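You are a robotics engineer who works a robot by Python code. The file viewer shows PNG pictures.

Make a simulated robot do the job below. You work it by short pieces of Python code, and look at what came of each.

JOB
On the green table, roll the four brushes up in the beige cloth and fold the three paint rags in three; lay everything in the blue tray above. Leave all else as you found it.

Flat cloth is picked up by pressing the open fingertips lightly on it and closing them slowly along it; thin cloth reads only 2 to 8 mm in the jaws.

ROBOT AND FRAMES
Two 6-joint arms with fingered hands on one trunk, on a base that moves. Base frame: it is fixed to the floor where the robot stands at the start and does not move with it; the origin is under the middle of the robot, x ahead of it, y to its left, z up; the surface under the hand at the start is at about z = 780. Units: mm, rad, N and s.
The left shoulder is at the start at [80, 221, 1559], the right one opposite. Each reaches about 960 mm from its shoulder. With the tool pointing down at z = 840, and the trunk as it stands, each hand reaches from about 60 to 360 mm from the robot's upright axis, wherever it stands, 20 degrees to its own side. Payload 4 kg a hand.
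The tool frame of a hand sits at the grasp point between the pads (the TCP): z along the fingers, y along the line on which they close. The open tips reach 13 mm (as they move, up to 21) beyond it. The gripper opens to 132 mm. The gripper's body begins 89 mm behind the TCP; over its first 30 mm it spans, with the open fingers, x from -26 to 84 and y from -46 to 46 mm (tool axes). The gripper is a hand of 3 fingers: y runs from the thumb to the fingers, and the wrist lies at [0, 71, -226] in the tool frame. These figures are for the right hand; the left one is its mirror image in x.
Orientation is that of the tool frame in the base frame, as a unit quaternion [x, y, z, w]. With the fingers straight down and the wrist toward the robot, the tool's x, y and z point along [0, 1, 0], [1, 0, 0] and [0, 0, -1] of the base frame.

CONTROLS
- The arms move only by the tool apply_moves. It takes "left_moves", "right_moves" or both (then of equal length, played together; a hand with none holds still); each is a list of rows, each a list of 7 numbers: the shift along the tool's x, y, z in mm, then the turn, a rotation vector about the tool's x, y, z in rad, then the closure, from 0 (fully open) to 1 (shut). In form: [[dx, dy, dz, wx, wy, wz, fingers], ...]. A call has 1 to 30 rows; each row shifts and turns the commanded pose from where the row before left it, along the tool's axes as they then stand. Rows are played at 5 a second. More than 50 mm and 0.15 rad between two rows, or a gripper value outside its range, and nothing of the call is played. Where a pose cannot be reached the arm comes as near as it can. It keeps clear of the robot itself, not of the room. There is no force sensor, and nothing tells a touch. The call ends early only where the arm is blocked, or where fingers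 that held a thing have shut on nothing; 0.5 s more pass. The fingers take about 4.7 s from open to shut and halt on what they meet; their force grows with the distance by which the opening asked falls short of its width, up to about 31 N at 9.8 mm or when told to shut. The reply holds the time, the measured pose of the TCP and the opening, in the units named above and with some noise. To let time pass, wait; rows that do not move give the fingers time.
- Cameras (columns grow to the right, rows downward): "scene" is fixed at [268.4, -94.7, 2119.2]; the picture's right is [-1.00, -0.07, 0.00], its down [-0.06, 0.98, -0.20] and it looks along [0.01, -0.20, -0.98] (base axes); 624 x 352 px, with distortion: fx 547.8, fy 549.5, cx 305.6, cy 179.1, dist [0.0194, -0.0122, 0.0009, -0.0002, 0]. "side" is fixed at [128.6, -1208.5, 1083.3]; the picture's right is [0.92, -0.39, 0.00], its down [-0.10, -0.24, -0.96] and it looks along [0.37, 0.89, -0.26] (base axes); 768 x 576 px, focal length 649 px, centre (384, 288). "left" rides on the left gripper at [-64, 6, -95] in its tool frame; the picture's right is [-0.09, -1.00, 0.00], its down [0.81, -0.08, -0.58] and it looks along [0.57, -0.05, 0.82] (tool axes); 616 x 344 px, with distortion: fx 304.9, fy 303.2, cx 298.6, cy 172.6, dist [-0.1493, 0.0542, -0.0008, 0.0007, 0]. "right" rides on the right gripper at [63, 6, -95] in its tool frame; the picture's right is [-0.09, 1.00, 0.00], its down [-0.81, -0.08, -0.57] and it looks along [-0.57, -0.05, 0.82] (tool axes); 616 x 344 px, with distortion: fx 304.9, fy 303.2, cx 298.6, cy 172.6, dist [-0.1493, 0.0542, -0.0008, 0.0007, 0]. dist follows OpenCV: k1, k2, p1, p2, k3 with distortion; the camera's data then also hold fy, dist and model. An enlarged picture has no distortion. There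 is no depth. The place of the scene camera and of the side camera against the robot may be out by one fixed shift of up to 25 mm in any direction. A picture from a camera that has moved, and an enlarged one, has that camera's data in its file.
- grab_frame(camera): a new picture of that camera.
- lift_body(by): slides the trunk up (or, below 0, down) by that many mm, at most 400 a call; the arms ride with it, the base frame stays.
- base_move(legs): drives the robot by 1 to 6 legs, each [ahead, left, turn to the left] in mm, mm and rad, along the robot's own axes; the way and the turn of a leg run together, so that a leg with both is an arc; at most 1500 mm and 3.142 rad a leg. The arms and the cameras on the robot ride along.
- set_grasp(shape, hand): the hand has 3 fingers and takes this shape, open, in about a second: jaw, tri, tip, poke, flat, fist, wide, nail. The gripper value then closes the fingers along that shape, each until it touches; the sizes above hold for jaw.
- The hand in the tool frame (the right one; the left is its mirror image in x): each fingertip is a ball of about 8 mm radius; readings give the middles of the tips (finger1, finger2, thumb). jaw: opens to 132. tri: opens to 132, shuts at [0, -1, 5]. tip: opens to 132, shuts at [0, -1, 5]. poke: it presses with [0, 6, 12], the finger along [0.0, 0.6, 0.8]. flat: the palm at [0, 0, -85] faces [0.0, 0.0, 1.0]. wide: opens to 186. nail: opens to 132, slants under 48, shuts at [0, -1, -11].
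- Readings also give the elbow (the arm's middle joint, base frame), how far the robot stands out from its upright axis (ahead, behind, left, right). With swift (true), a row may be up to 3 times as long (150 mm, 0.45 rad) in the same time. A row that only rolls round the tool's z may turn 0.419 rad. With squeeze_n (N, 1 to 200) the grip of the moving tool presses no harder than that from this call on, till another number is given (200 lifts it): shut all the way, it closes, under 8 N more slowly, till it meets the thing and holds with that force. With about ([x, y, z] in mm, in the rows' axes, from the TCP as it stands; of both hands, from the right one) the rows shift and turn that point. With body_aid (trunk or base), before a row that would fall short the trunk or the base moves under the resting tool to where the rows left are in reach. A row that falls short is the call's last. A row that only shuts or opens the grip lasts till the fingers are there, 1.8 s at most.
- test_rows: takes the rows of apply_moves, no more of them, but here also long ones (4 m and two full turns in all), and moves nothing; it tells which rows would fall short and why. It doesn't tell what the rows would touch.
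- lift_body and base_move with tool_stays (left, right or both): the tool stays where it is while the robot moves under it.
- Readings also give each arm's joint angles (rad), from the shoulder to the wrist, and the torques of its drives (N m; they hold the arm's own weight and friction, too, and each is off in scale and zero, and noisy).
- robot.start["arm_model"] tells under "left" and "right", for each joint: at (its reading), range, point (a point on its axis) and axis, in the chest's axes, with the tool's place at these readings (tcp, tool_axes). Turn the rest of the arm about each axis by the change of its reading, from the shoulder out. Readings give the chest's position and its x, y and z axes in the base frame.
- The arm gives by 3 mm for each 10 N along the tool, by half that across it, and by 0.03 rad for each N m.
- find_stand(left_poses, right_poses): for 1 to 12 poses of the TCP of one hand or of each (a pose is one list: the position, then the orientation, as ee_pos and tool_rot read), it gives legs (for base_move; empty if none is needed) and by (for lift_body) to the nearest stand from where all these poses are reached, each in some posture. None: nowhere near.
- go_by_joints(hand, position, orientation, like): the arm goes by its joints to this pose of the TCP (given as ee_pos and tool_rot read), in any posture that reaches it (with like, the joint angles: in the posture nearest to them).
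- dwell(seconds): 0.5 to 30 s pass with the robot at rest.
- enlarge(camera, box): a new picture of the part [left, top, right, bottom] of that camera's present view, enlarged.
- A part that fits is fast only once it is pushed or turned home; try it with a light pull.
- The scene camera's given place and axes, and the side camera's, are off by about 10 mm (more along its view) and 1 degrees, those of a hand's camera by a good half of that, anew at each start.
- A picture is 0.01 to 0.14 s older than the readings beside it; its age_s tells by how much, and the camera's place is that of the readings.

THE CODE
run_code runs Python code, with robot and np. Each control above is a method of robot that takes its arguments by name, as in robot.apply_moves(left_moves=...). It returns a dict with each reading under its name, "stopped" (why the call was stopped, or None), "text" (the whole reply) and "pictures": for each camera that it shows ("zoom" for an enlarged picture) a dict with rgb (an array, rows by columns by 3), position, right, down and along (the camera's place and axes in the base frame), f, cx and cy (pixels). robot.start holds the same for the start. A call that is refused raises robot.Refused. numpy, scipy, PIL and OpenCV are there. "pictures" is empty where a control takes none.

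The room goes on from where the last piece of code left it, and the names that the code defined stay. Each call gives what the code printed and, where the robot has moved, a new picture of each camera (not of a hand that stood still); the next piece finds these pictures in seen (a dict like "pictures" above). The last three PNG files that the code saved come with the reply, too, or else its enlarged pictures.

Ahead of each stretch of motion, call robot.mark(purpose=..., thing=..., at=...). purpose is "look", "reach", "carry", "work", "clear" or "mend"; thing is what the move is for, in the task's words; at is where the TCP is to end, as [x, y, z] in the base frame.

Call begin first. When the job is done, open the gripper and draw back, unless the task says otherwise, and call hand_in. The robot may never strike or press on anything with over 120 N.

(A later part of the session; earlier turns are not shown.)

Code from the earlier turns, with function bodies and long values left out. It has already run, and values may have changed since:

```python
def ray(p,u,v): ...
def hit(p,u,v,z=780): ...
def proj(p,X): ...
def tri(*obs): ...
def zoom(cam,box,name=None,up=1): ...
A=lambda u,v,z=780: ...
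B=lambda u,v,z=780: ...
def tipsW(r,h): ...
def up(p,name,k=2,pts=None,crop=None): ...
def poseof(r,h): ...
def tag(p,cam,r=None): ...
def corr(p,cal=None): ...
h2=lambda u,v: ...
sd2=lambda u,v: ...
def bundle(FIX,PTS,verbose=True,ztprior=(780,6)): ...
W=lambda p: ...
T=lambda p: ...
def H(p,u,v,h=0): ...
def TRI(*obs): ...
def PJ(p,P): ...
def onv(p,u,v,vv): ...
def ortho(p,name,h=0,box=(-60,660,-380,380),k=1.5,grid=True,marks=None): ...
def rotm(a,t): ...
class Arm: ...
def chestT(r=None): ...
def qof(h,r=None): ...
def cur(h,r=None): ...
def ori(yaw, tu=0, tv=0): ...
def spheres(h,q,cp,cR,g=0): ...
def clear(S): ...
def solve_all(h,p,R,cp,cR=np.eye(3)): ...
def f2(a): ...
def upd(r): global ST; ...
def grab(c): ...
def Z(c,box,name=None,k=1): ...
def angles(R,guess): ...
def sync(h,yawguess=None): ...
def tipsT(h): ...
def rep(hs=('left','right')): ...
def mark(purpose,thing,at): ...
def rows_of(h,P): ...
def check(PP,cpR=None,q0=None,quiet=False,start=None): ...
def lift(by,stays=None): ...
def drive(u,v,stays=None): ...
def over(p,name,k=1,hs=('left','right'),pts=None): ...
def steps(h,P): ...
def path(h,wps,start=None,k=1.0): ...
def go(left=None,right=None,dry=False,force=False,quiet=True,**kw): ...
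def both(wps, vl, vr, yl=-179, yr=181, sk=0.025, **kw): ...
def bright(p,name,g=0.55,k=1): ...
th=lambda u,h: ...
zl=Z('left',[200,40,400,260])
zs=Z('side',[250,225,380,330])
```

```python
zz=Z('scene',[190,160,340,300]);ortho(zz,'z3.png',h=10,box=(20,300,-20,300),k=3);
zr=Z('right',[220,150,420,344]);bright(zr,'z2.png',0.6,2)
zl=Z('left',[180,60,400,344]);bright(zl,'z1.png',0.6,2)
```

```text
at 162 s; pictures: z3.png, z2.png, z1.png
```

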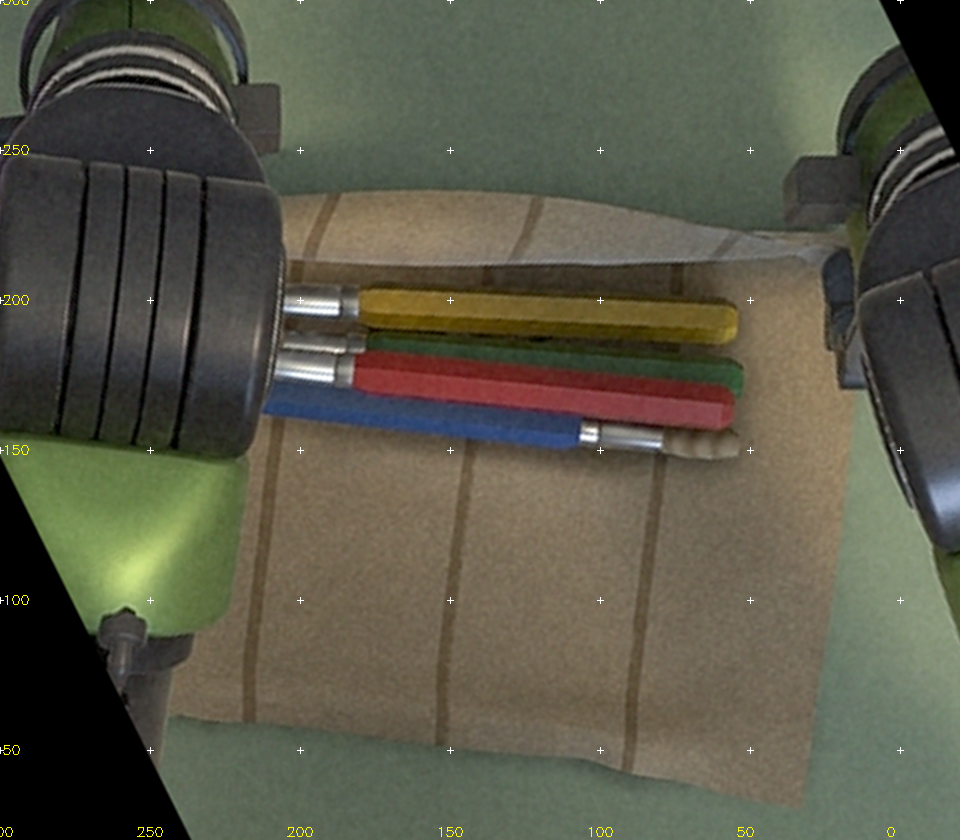

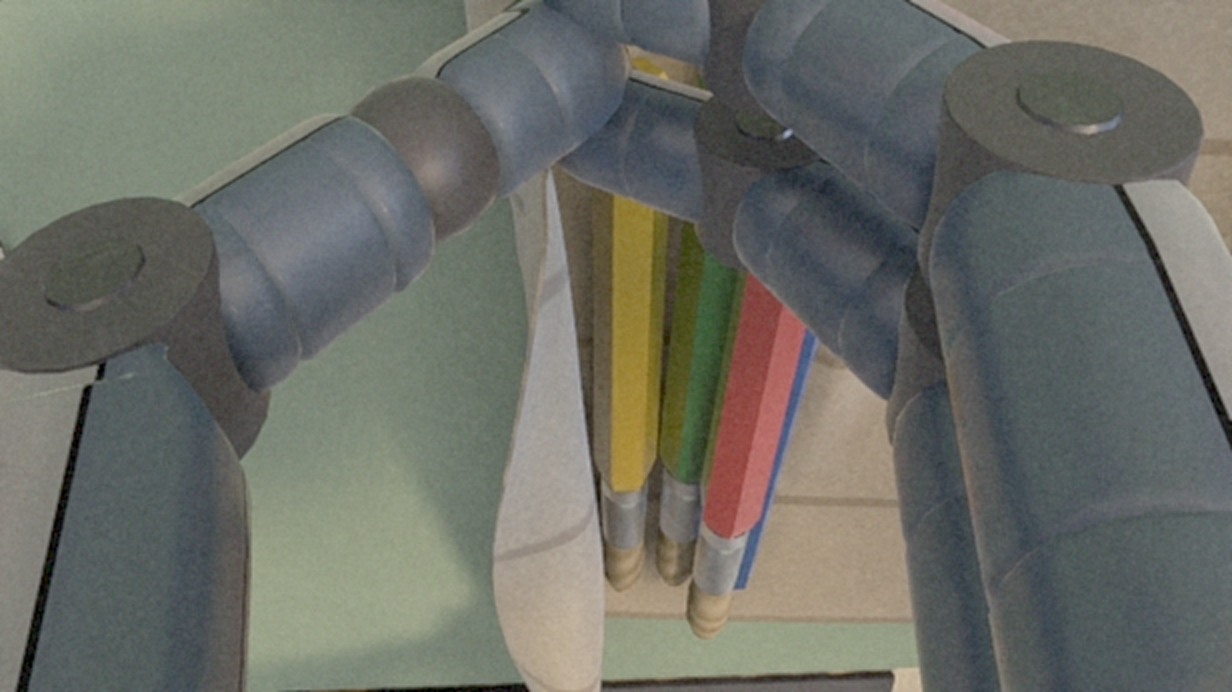

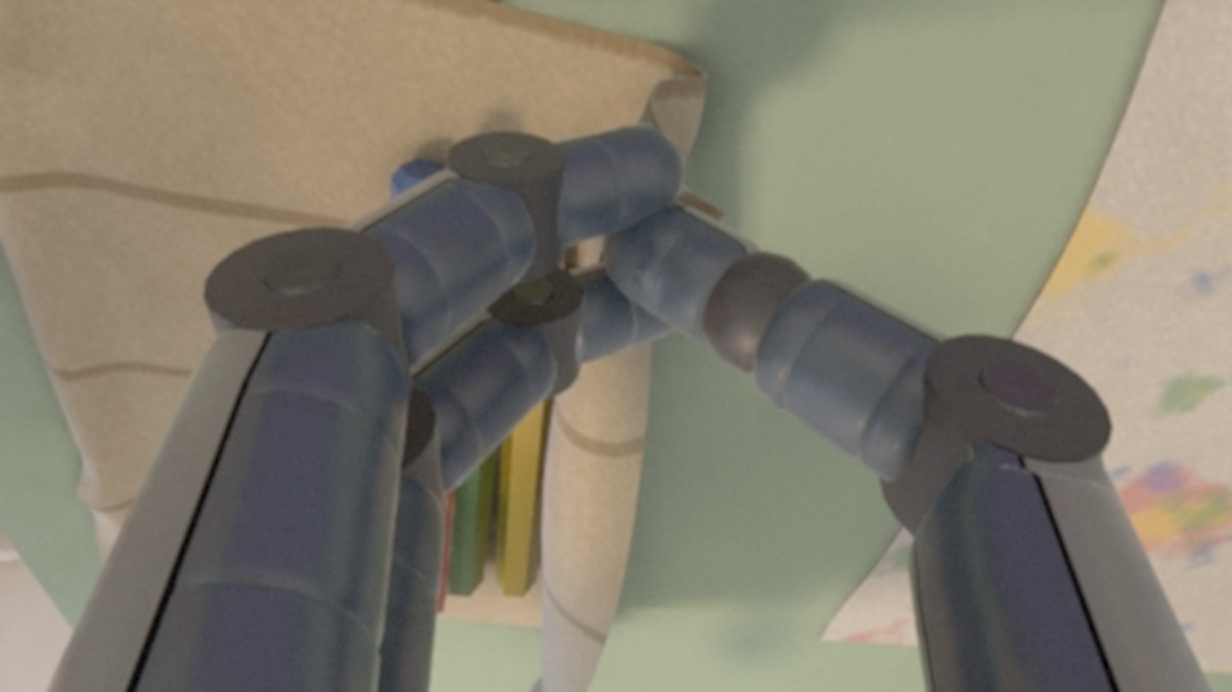

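```python
go(left=[(6,[203,258,72,-174,12,0])],right=[(6,[186,8,84,180,12,0])],quiet=False);rep()
zs=Z('side',[250,215,380,330]);bright(zs,'z1.png',0.75)
zz=Z('scene',[190,160,340,300]);ortho(zz,'z3.png',h=40,box=(20,300,-20,300),k=3);
```

```text
left n 6 step 6 0.055 unreach [] margin [1.71 0.97 0.46 2.63 0.76 0.03] |q5|min 1.05 dq 0.05 clear 98 knuckle/table @0 qend [-0.16 -0.18 2.11 -0.24 -1.05 -2.83]
right n 6 step 7 0.051 unreach [] margin [1.38 1.04 0.49 2.46 0.72 0.24] |q5|min 1.15 dq 0.04 clear 103 knuckle/table @0 qend [-0.48 -0.11 2.08 -0.40 -1.15 -2.67]
arms 112 wrist/wrist @0
STOPPED: stopped in row 6 (left hand): the held thing left the tool; the commanded pose is now the measured one
left at [203.7 257.7  71. ] [-173.7   12.2    0. ] cmd [ 203.7  257.7   71.  -173.7   12.2    0.     0. ] w 0.0 tips [199.8 268.9  65.4] [204.2 245.   66.9] [204.4 257.5  70.1]
right at [186.8   6.8  82.8] [180.3  11.7  -0.1] cmd [186.8   6.8  82.8 180.3  11.7  -0.1   0. ] w 1.2 tips [184.8  -5.4  80.7] [182.6  18.8  78.3] [184.1   6.8  85.2]
t 163.9 chest [-294.    82.3  570. ]
Traceback (most recent call last):
  File "code67", line 2, in <module>
    go(left=[(6,[203,258,72,-174,12,0])],right=[(6,[186,8,84,180,12,0])],quiet=False);rep()
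    ~~^^^^^^^^^^^^^^^^^^^^^^^^^^^^^^^^^^^^^^^^^^^^^^^^^^^^^^^^^^^^^^^^^^^^^^^^^^^^^^^
  File "code30", line 30, in go
    rep();raise Exception('stopped')
          ^^^^^^^^^^^^^^^^^^^^^^^^^^
Exception: stopped
at 164 s; pictures: scene, right, left, side
```

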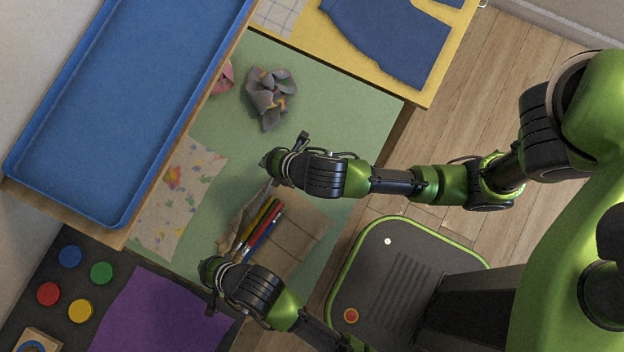

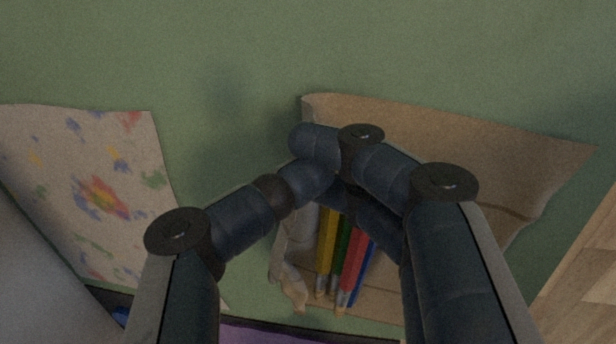

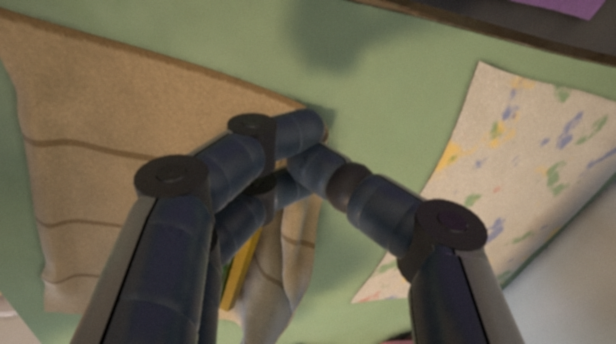

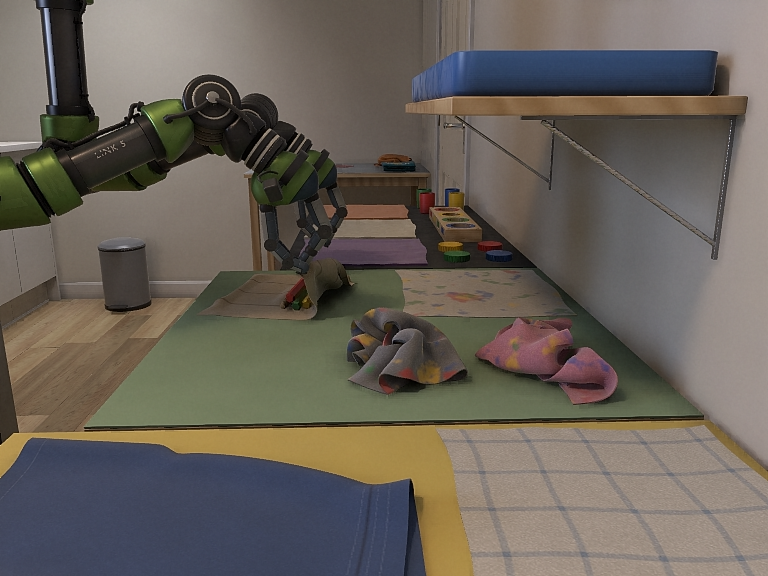

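```python
zs=Z('side',[250,225,380,330]);bright(zs,'z1.png',0.7)
zz=Z('scene',[190,160,340,300]);ortho(zz,'z3.png',h=10,box=(10,300,-30,300),k=3);
zl=Z('left',[180,60,400,344]);bright(zl,'z2.png',0.6,2)
```

```text
at 164 s; pictures: z1.png, z3.png, z2.png
```

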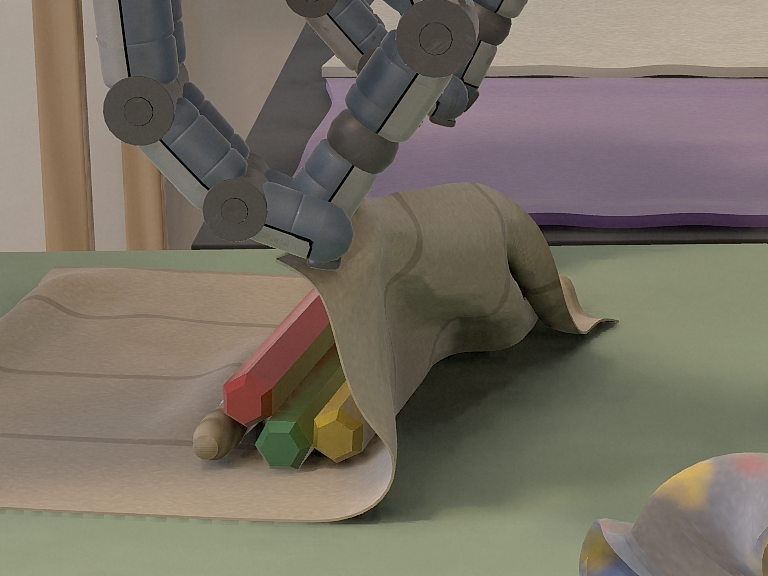

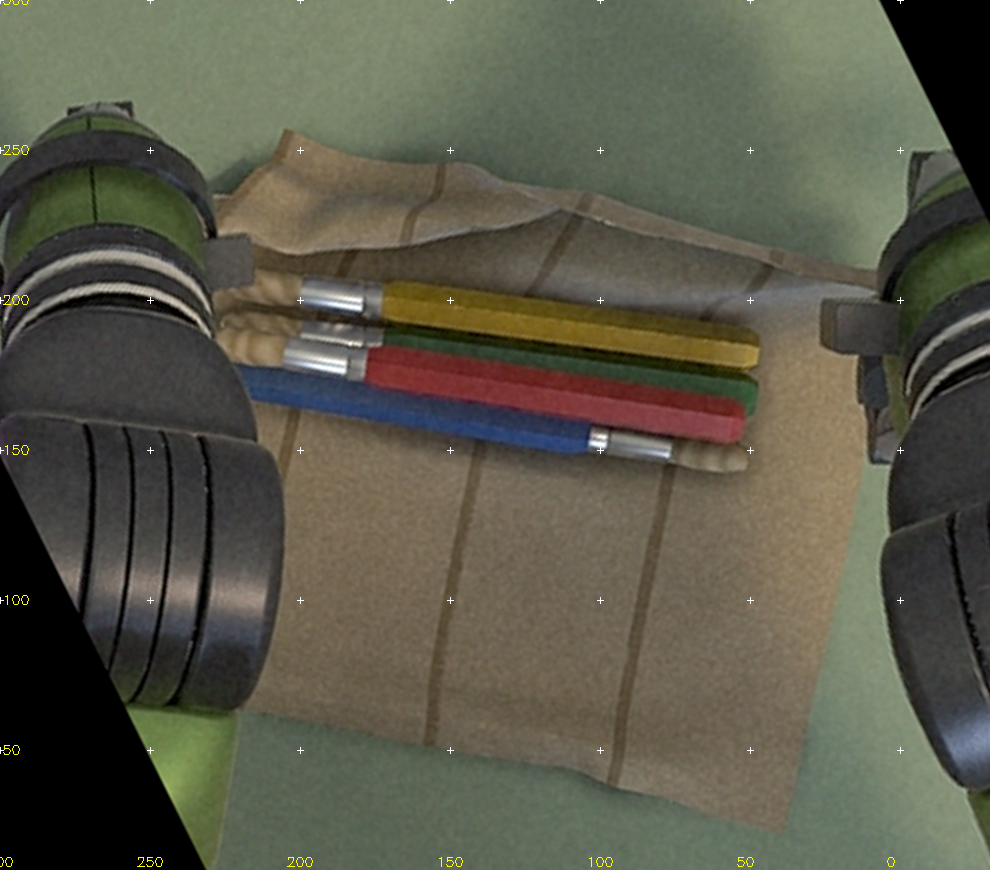

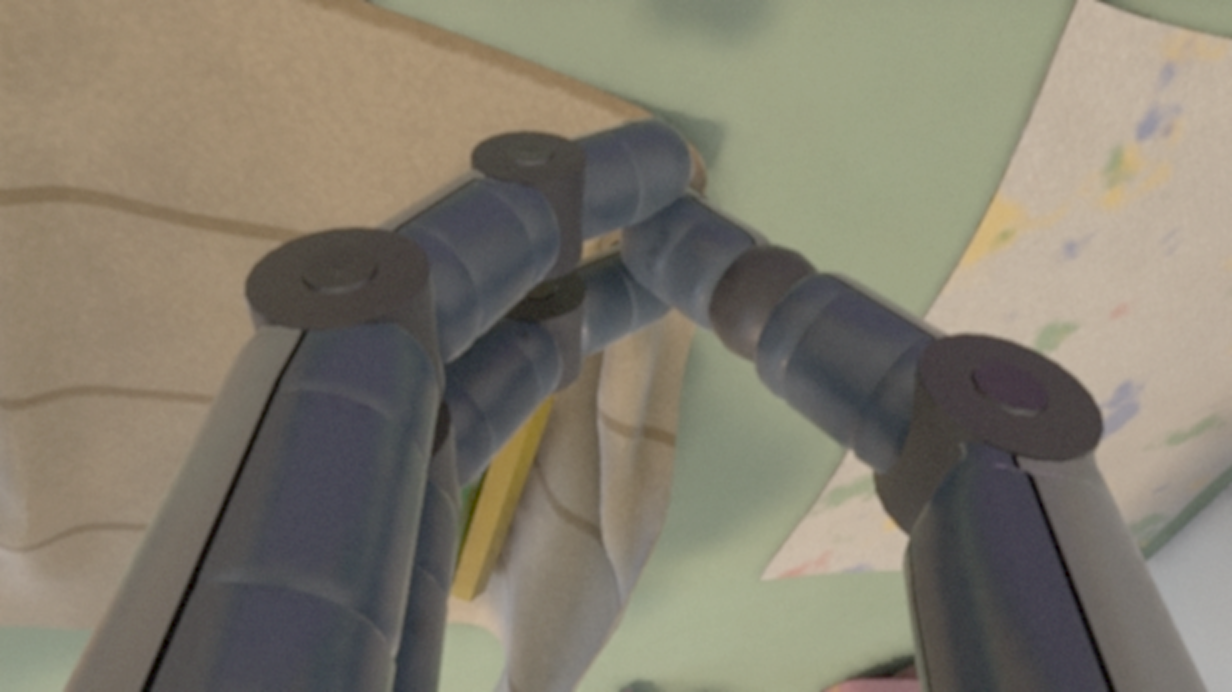

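```python
mark('mend','left far corner of the beige cloth',[245,215,50])
go(left=[(8,[246,222,62,-172,0,0,40])],quiet=False);rep()
zs=Z('side',[290,240,370,310]);bright(zs,'z1.png',0.6)
L=grab('left');zl=Z('left',[130,60,450,344]);bright(zl,'z2.png',0.7,2)
```

```text
left n 8 step 10 0.039 unreach [] margin [1.66 0.99 0.47 2.62 0.72 0.18] |q5|min 1.06 dq 0.05 clear 90 palm/shelf @7 qend [-0.21 0.08 1.86 -0.25 -1.29 -2.78]
arms 109 wrist/palm @7
left at [245.9 222.5  62.2] [-172.2    0.1    0.2] cmd [ 246.  222.   62. -172.    0.    0.   40.] w 38.2 tips [216.  230.9  56.4] [219.9 206.3  55.4] [274.5 226.3  58.8]
right at [186.7   6.7  82.8] [180.3  11.7  -0.1] cmd [186.8   6.8  82.8 180.3  11.7  -0.1   0. ] w 1.2 tips [184.8  -5.5  80.7] [182.6  18.7  78.3] [184.1   6.7  85.2]
t 166.4 chest [-293.6   82.2  570. ]
at 166 s; pictures: scene, left, side, z1.png, z2.png
```

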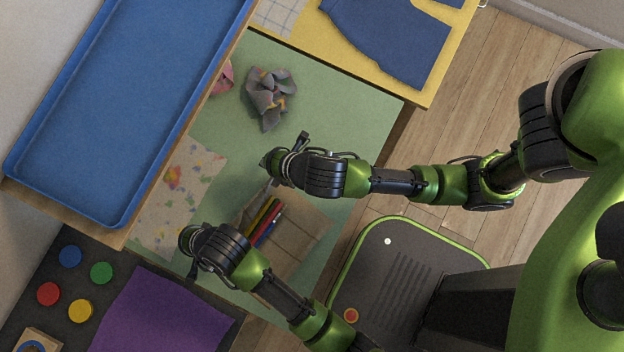

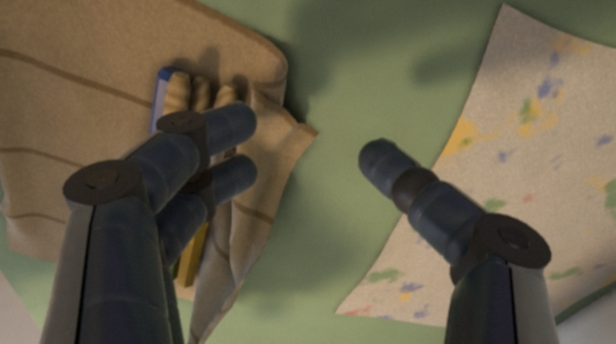

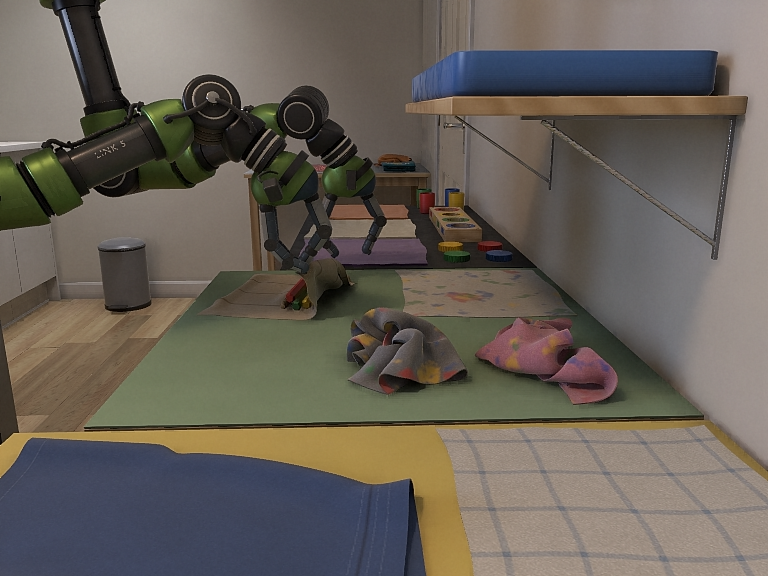

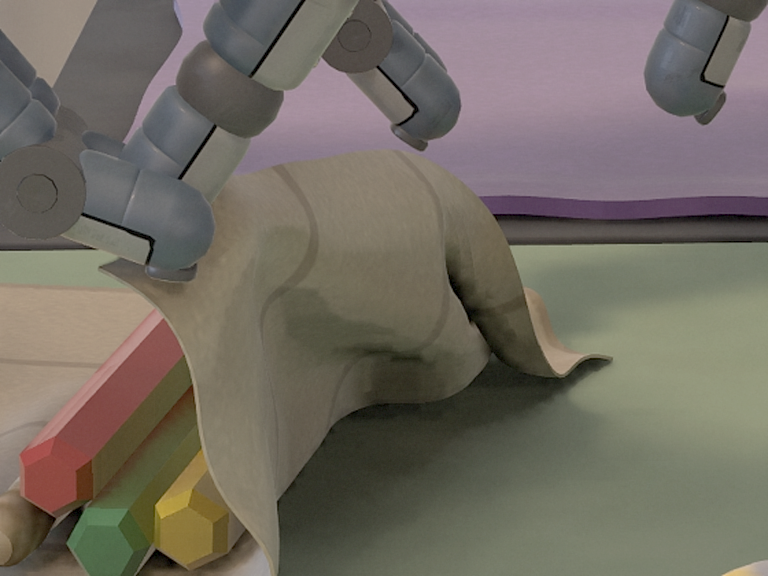

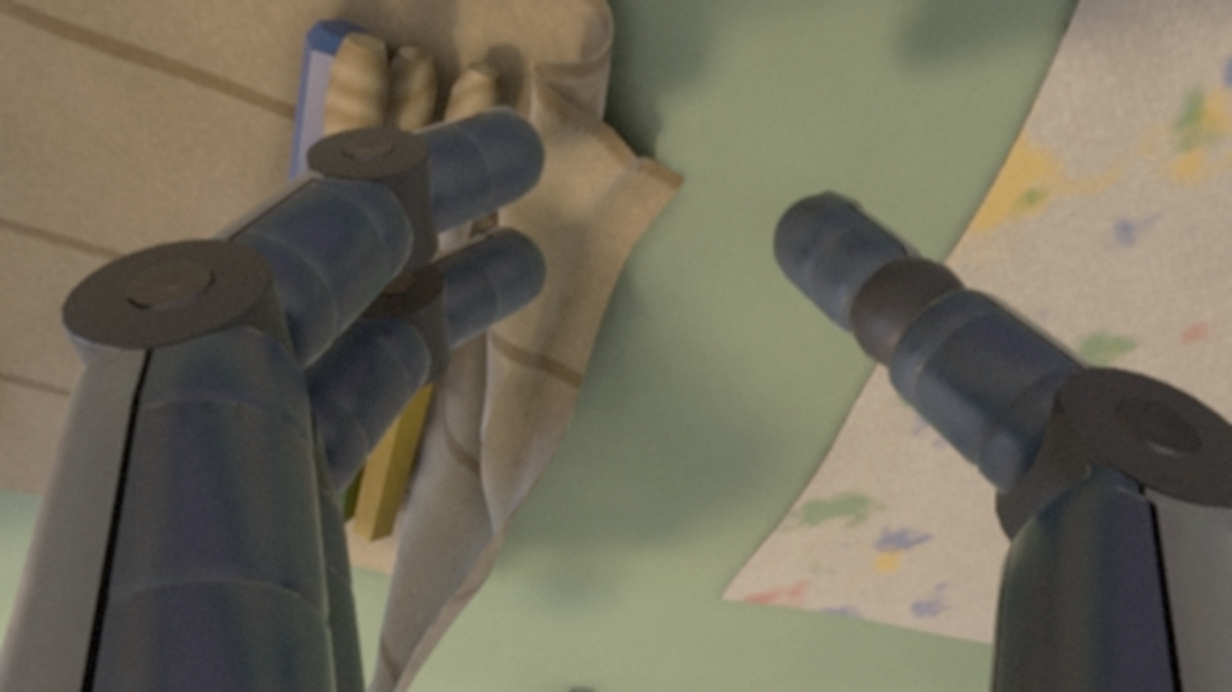

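```python
zz=Z('scene',[215,180,285,250]);bright(zz,'z3.png',0.7,2)
print('corner',TRI((zs,611,358),(zl,*h2(683,178))))
print('mid stripe top',TRI((zs,402,152),(zl,*h2(500,535))))
def epi(p1,u,v,p2,hs):
    for h in hs:
        X=H(p1,u,v,h);print('  h',h,X,PJ(p2,X)[0],PJ(zz,X)[0]*2)
print('3rd stripe edge');epi(zl,*h2(582,380),zs,(10,20,30,40,50))
print('3rd stripe crest');epi(zl,*h2(495,335),zs,(20,30,40,50,60))
print('side crest');epi(zl,*h2(533,68),zs,(10,20,30,40))
```

```text
corner (array([257.7, 205.3,   0.8]), array([0.6, 0.6]))
mid stripe top (array([223.1, 132.7,  61.8]), array([4.1, 4.1]))
3rd stripe edge
  h 10 [243.1 137.5  10. ] [532.1 402.5] [454.5 383. ]
  h 20 [242.  147.2  20. ] [526.7 341.1] [433.2 416.3]
  h 30 [240.9 156.9  30. ] [521.3 280.4] [411.4 450.3]
  h 40 [239.9 166.6  40. ] [516.1 220.5] [389.3 484.8]
  h 50 [238.8 176.3  50. ] [510.9 161.3] [366.8 520. ]
3rd stripe crest
  h 20 [216.5 158.5  20. ] [400.3 328.3] [506.8 507.9]
  h 30 [217.2 167.4  30. ] [404.7 269.1] [480.4 536.2]
  h 40 [218.  176.3  40. ] [409.1 210.6] [453.5 564.9]
  h 50 [218.8 185.2  50. ] [413.4 152.7] [426.1 594.2]
  h 60 [219.5 194.2  60. ] [417.7  95.5] [398.2 624. ]
side crest
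  h 10 [216.1 228.9  10. ] [413.5 290.6] [373.  783.4]
  h 20 [216.8 232.5  20. ] [416.5 241.1] [356.2 793.6]
  h 30 [217.5 236.1  30. ] [419.5 191.7] [339.1 803.8]
  h 40 [218.3 239.7  40. ] [422.4 142.3] [321.8 814.3]
at 166 s; pictures: z3.png
```

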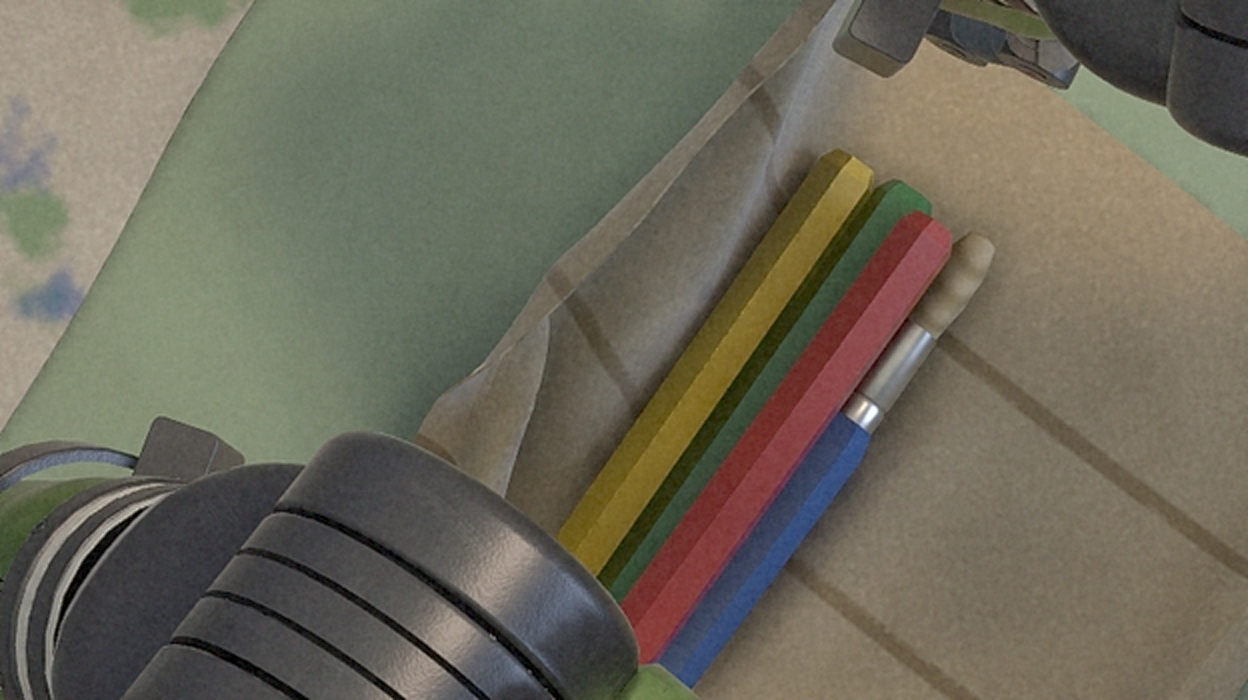

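```python
def tcp_for_thumb(p,yaw,tu,tv,w):
    return np.array(p,float)-ori(yaw,tu,tv).apply([0,-(w/2+8.7),3.6])
def tcp_for_fingers(p,yaw,tu,tv,w):
    return np.array(p,float)-ori(yaw,tu,tv).apply([0,(w/2+8),5.1])
TW=lambda p,yaw,tu,tv,w:[*tcp_for_thumb(p,yaw,tu,tv,w),yaw,tu,tv,w]
mark('mend','left far corner of the beige cloth',[270,228,14])
go(left=[(5,TW([247,203,32],-160,-14,-4,24)),(3,TW([245,203,10.5],-160,-14,-4,24)),(7,TW([284,236,10.5],-150,-7,-4,24))],
   right=[(8,[215,10,72,180,3,0]),(7,[248,12,48,180,0,0])],quiet=False);rep()
zs=Z('side',[270,235,400,330]);bright(zs,'z1.png',0.7)
L=grab('left');ortho(L,'z2.png',h=1,box=(180,350,150,320),k=4);
```

```text
left n 15 step 11 0.096 unreach [] margin [1.63 1.24 0.72 2.49 0.49 0.24] |q5|min 1.31 dq 0.07 clear 45 knuckle/table @8 qend [-0.19 0.21 1.59 -0.37 -1.38 -2.42]
right n 15 step 8 0.026 unreach [] margin [1.39 1.05 0.49 2.48 0.74 0.23] |q5|min 1.15 dq 0.03 clear 86 knuckle/table @14 qend [-0.38 0.14 1.75 -0.24 -1.23 -2.78]
arms 78 wrist/palm @7
left at [266.6 225.4  18.6] [-150.2   -6.9   -3.8] cmd [ 266.6  226.1   17.  -150.    -7.    -4.    24. ] w 24.2 tips [241.6 226.6  16.3] [255.5 204.5  16.4] [283.5 235.2  11.2]
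right at [248.   11.9  48.5] [180.1   0.1   0.2] cmd [248.  12.  48. 180.   0.   0.   0.] w 1.2 tips [245.6  -0.3  46.8] [243.   23.9  44.9] [245.8  11.9  51.4]
t 170.0 chest [-293.9   81.9  570.1]
at 170 s; pictures: scene, right, left, side, z1.png, z2.png
```

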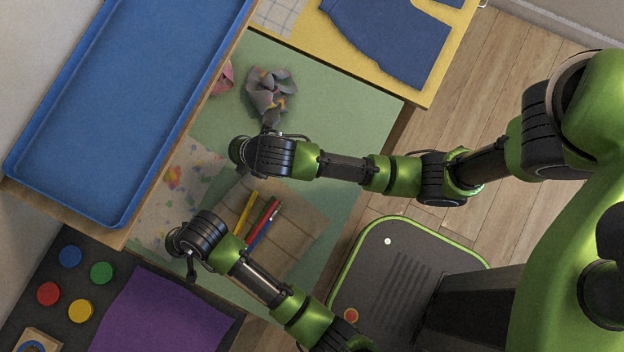

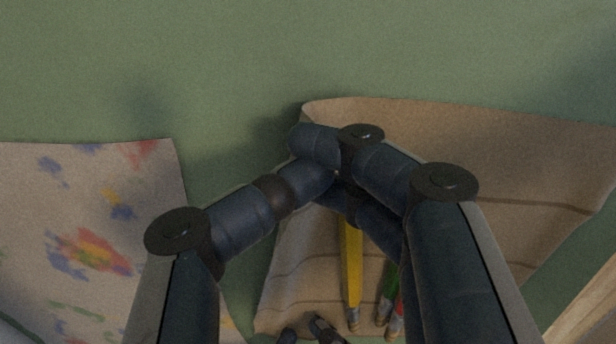

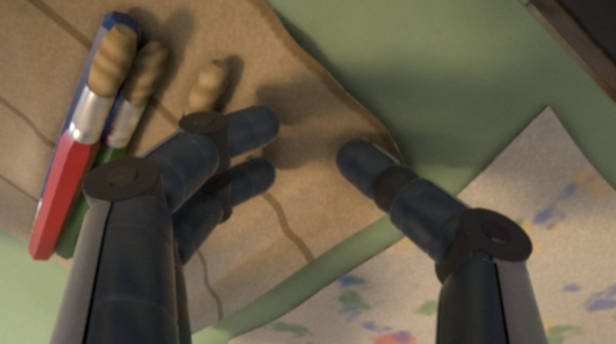

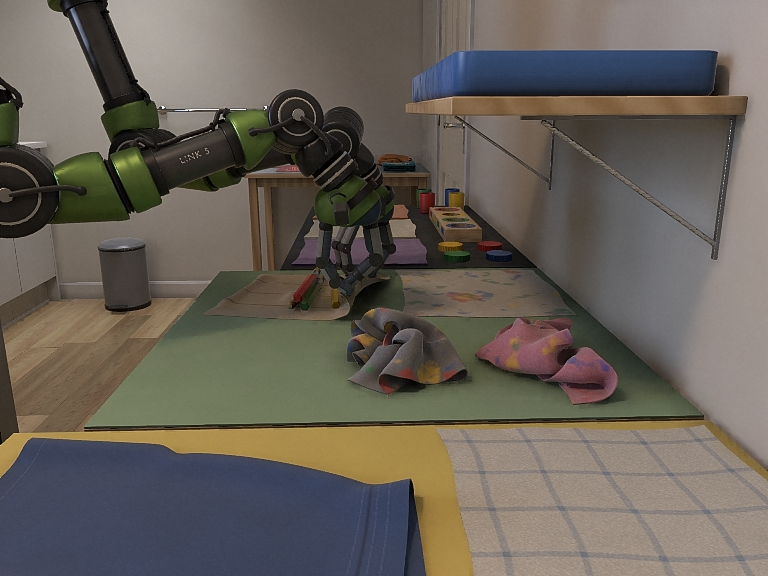

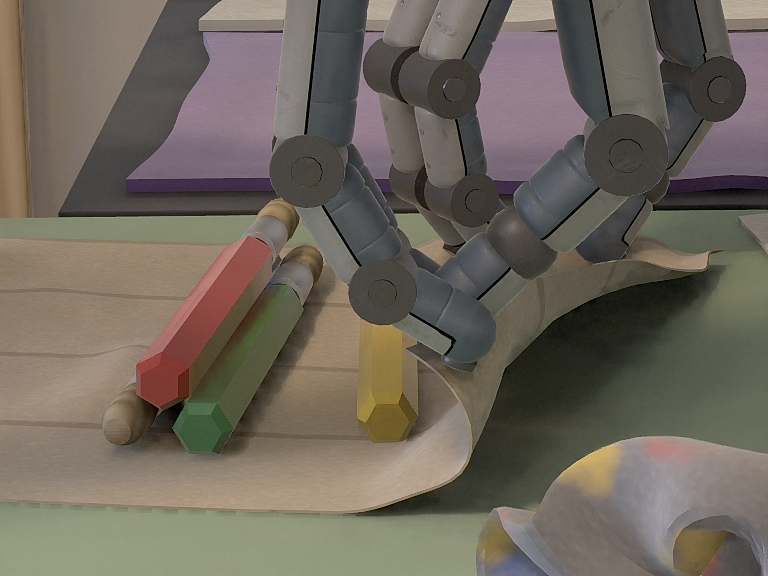

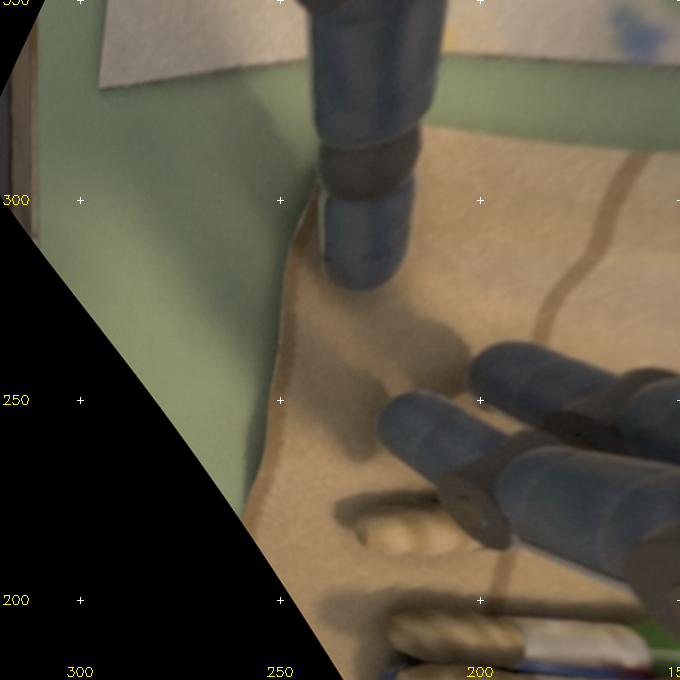

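```python
w=TW([307,232,12],-145,0,0,23);w[2]=13
d=np.array([np.cos(np.radians(-145)),np.sin(np.radians(-145)),0])
go(left=[(2,[270,224,30,-148,-3,-2,23]),(3,[w[0],w[1],31,-145,0,0,23]),(3,w)],quiet=False);rep(['left'])
L=grab('left');up(L,'z2.png',2)
```

```text
left n 8 step 9 0.052 unreach [] margin [1.62 1.34 0.93 2.32 0.63 0.61] |q5|min 1.31 dq 0.05 clear 51 knuckle/table @7 qend [-0.25 0.22 1.54 -0.54 -1.31 -2.24]
arms 62 wrist/wrist @4
left at [290.9 220.8  15.8] [-145.     0.2   -0.1] cmd [ 290.5  220.4   13.  -145.     0.     0.    23. ] w 22.8 tips [266.3 219.9  10.5] [282.3 199.7  10.3] [307.5 232.6  11.1]
t 172.1 chest [-293.7   82.   570.2]
at 172 s; pictures: scene, left, side, z2.png
```

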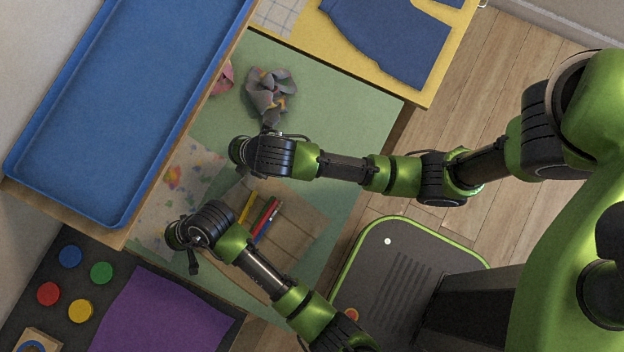

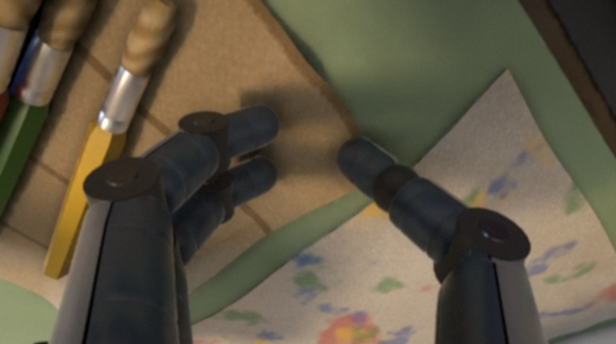

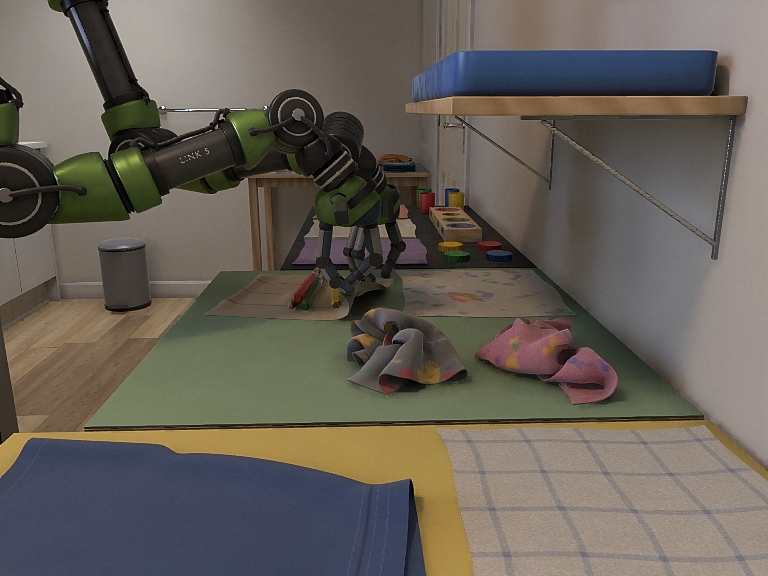

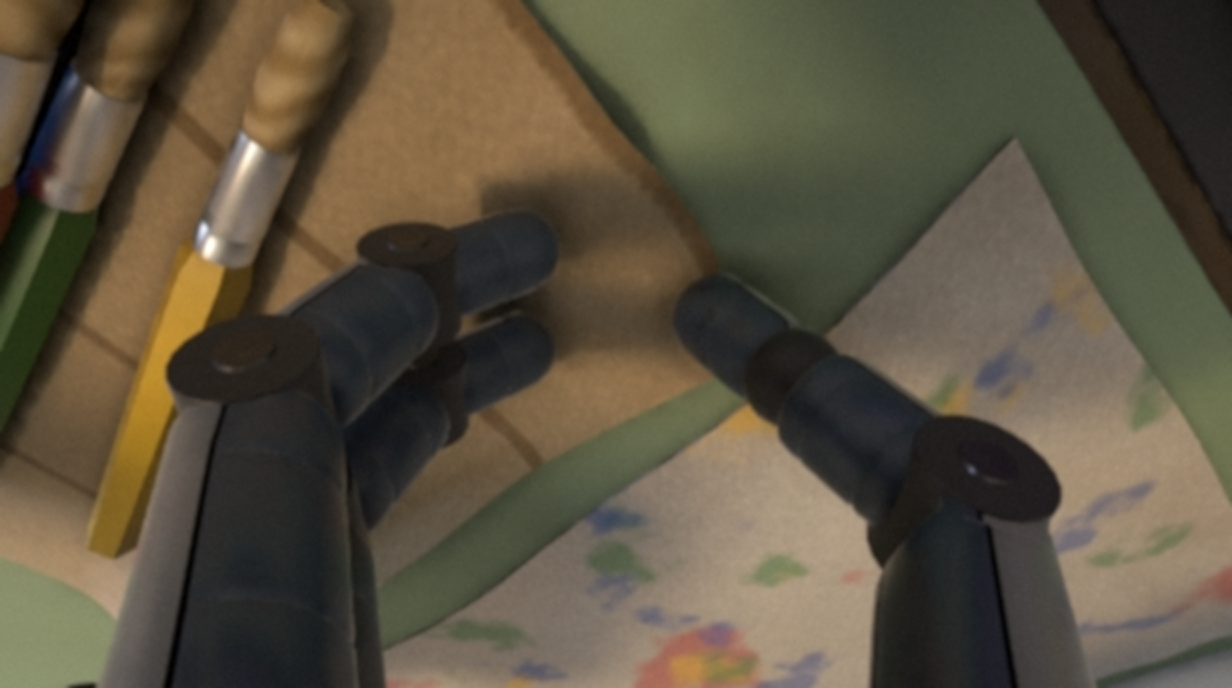

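```python
e=np.array(w[:3])+4*d
go(left=[(9,[*e,-145,0,0,0])]);rep()
L=grab('left');bright(L,'z2.png',0.7,2)
zz=Z('scene',[190,160,340,300]);ortho(zz,'z3.png',h=10,box=(10,340,-30,300),k=2.5);
```

```text
left at [287.4 218.   13.2] [-145.    -0.    -0.1] cmd [ 287.2  218.1   13.  -145.     0.     0.     0. ] w 3.6 tips [278.1 225.3  11.6] [291.7 206.4  11.4] [287.5 218.   15.1]
right at [248.2  12.1  48.3] [180.1   0.2   0.1] cmd [248.  12.  48. 180.   0.   0.   0.] w 1.2 tips [245.8  -0.1  46.6] [243.3  24.1  44.7] [246.1  12.1  51.2]
t 174.7 chest [-293.    82.1  570. ]
at 175 s; pictures: scene, left, side, z2.png, z3.png
```

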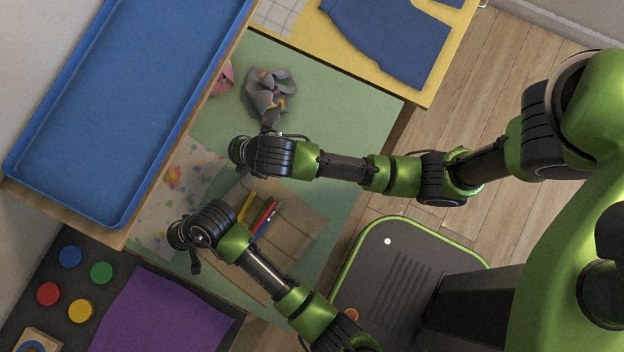

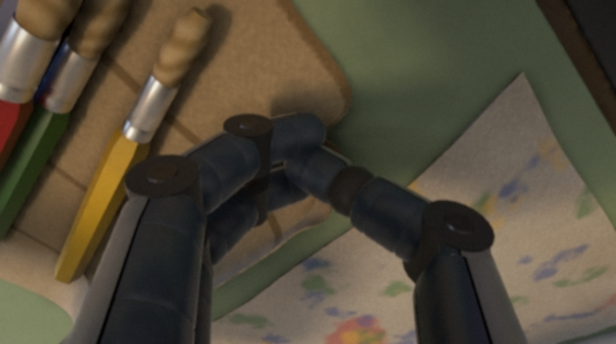

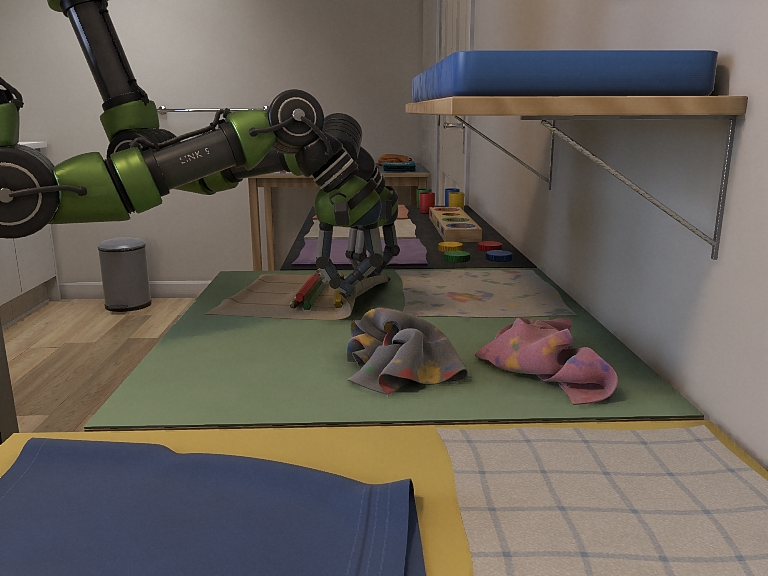

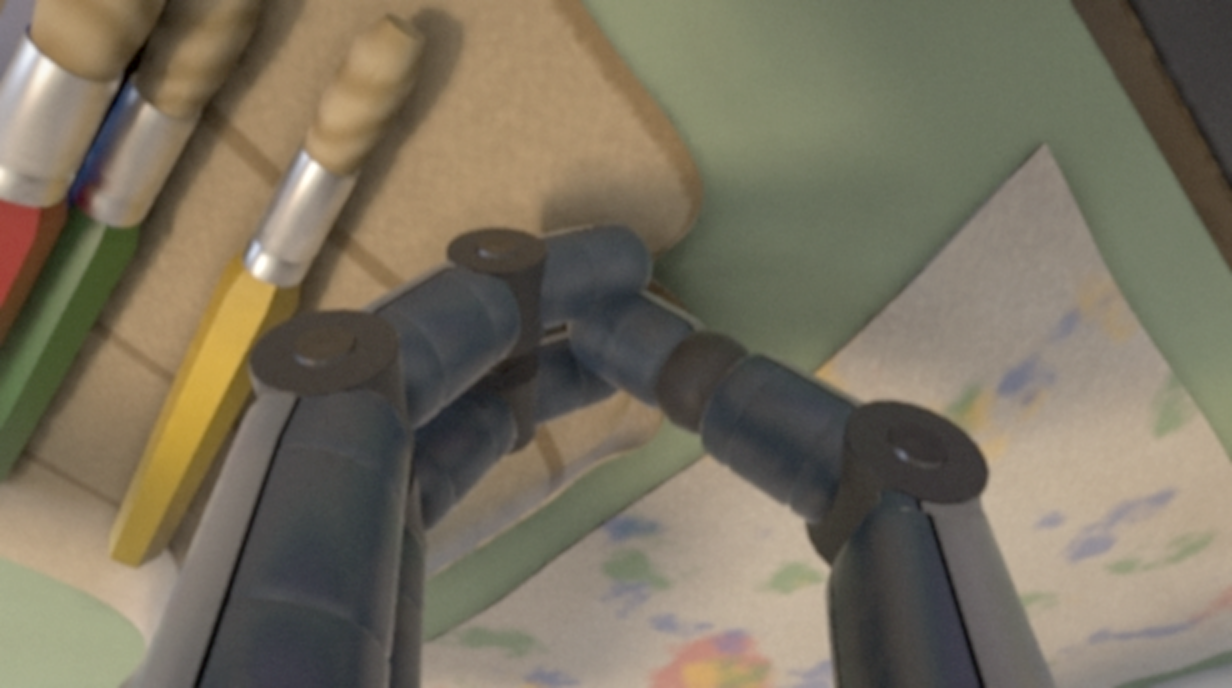

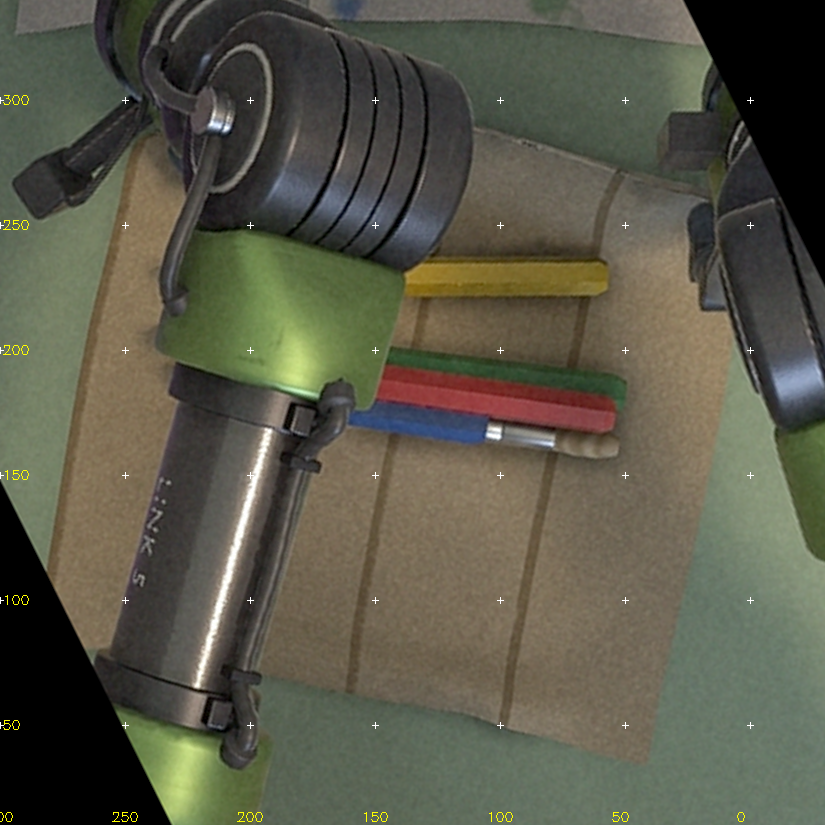

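```python
CO=np.array([33,41]);CA=np.radians(-9.5)
def C(a,b): return [CO[0]+a*np.cos(CA)-b*np.sin(CA),CO[1]+a*np.sin(CA)+b*np.cos(CA)]
mark('work','beige cloth, inner turn over the brushes',[*C(110,116),18])
go(left=[(3,[*C(212,224),38,-148]),(3,[*C(192,229),64,-152,4]),(4,[*C(160,231),74,-155,10])],
   right=[(3,[*C(207,3),62,179]),(3,[*C(188,1),78,178,4]),(4,[*C(158,1),84,176,10])],quiet=False);rep()
zs=Z('side',[250,215,380,330]);bright(zs,'z1.png',0.75)
zz=Z('scene',[190,160,340,300]);ortho(zz,'z3.png',h=40,box=(20,300,-20,300),k=3);
```

```text
left n 10 step 12 0.038 unreach [] margin [1.61 1.10 0.57 2.33 0.65 0.57] |q5|min 1.24 dq 0.07 clear 56 knuckle/table @0 qend [-0.24 -0.05 2.00 -0.49 -1.24 -2.43]
right n 10 step 10 0.036 unreach [] margin [1.36 1.08 0.52 2.43 0.72 0.23] |q5|min 1.22 dq 0.04 clear 89 knuckle/table @0 qend [-0.51 -0.07 2.05 -0.44 -1.22 -2.59]
arms 63 wrist/wrist @0
left at [229.4 242.2  74.3] [-155.2    9.9   -0.3] cmd [ 228.9  242.4   74.  -155.    10.     0.     0. ] w 1.8 tips [222.8 252.1  71.6] [231.  229.1  72.1] [227.9 242.   76.2]
right at [189.1  16.9  84. ] [176.1  10.1   0.3] cmd [189.   15.9  84.  176.   10.    0.    0. ] w 1.2 tips [186.3   4.9  81.7] [185.8  29.2  79.8] [184.9  17.8  86.1]
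t 177.2 chest [-293.9   82.2  570. ]
at 177 s; pictures: scene, right, left, side, z1.png, z3.png
```

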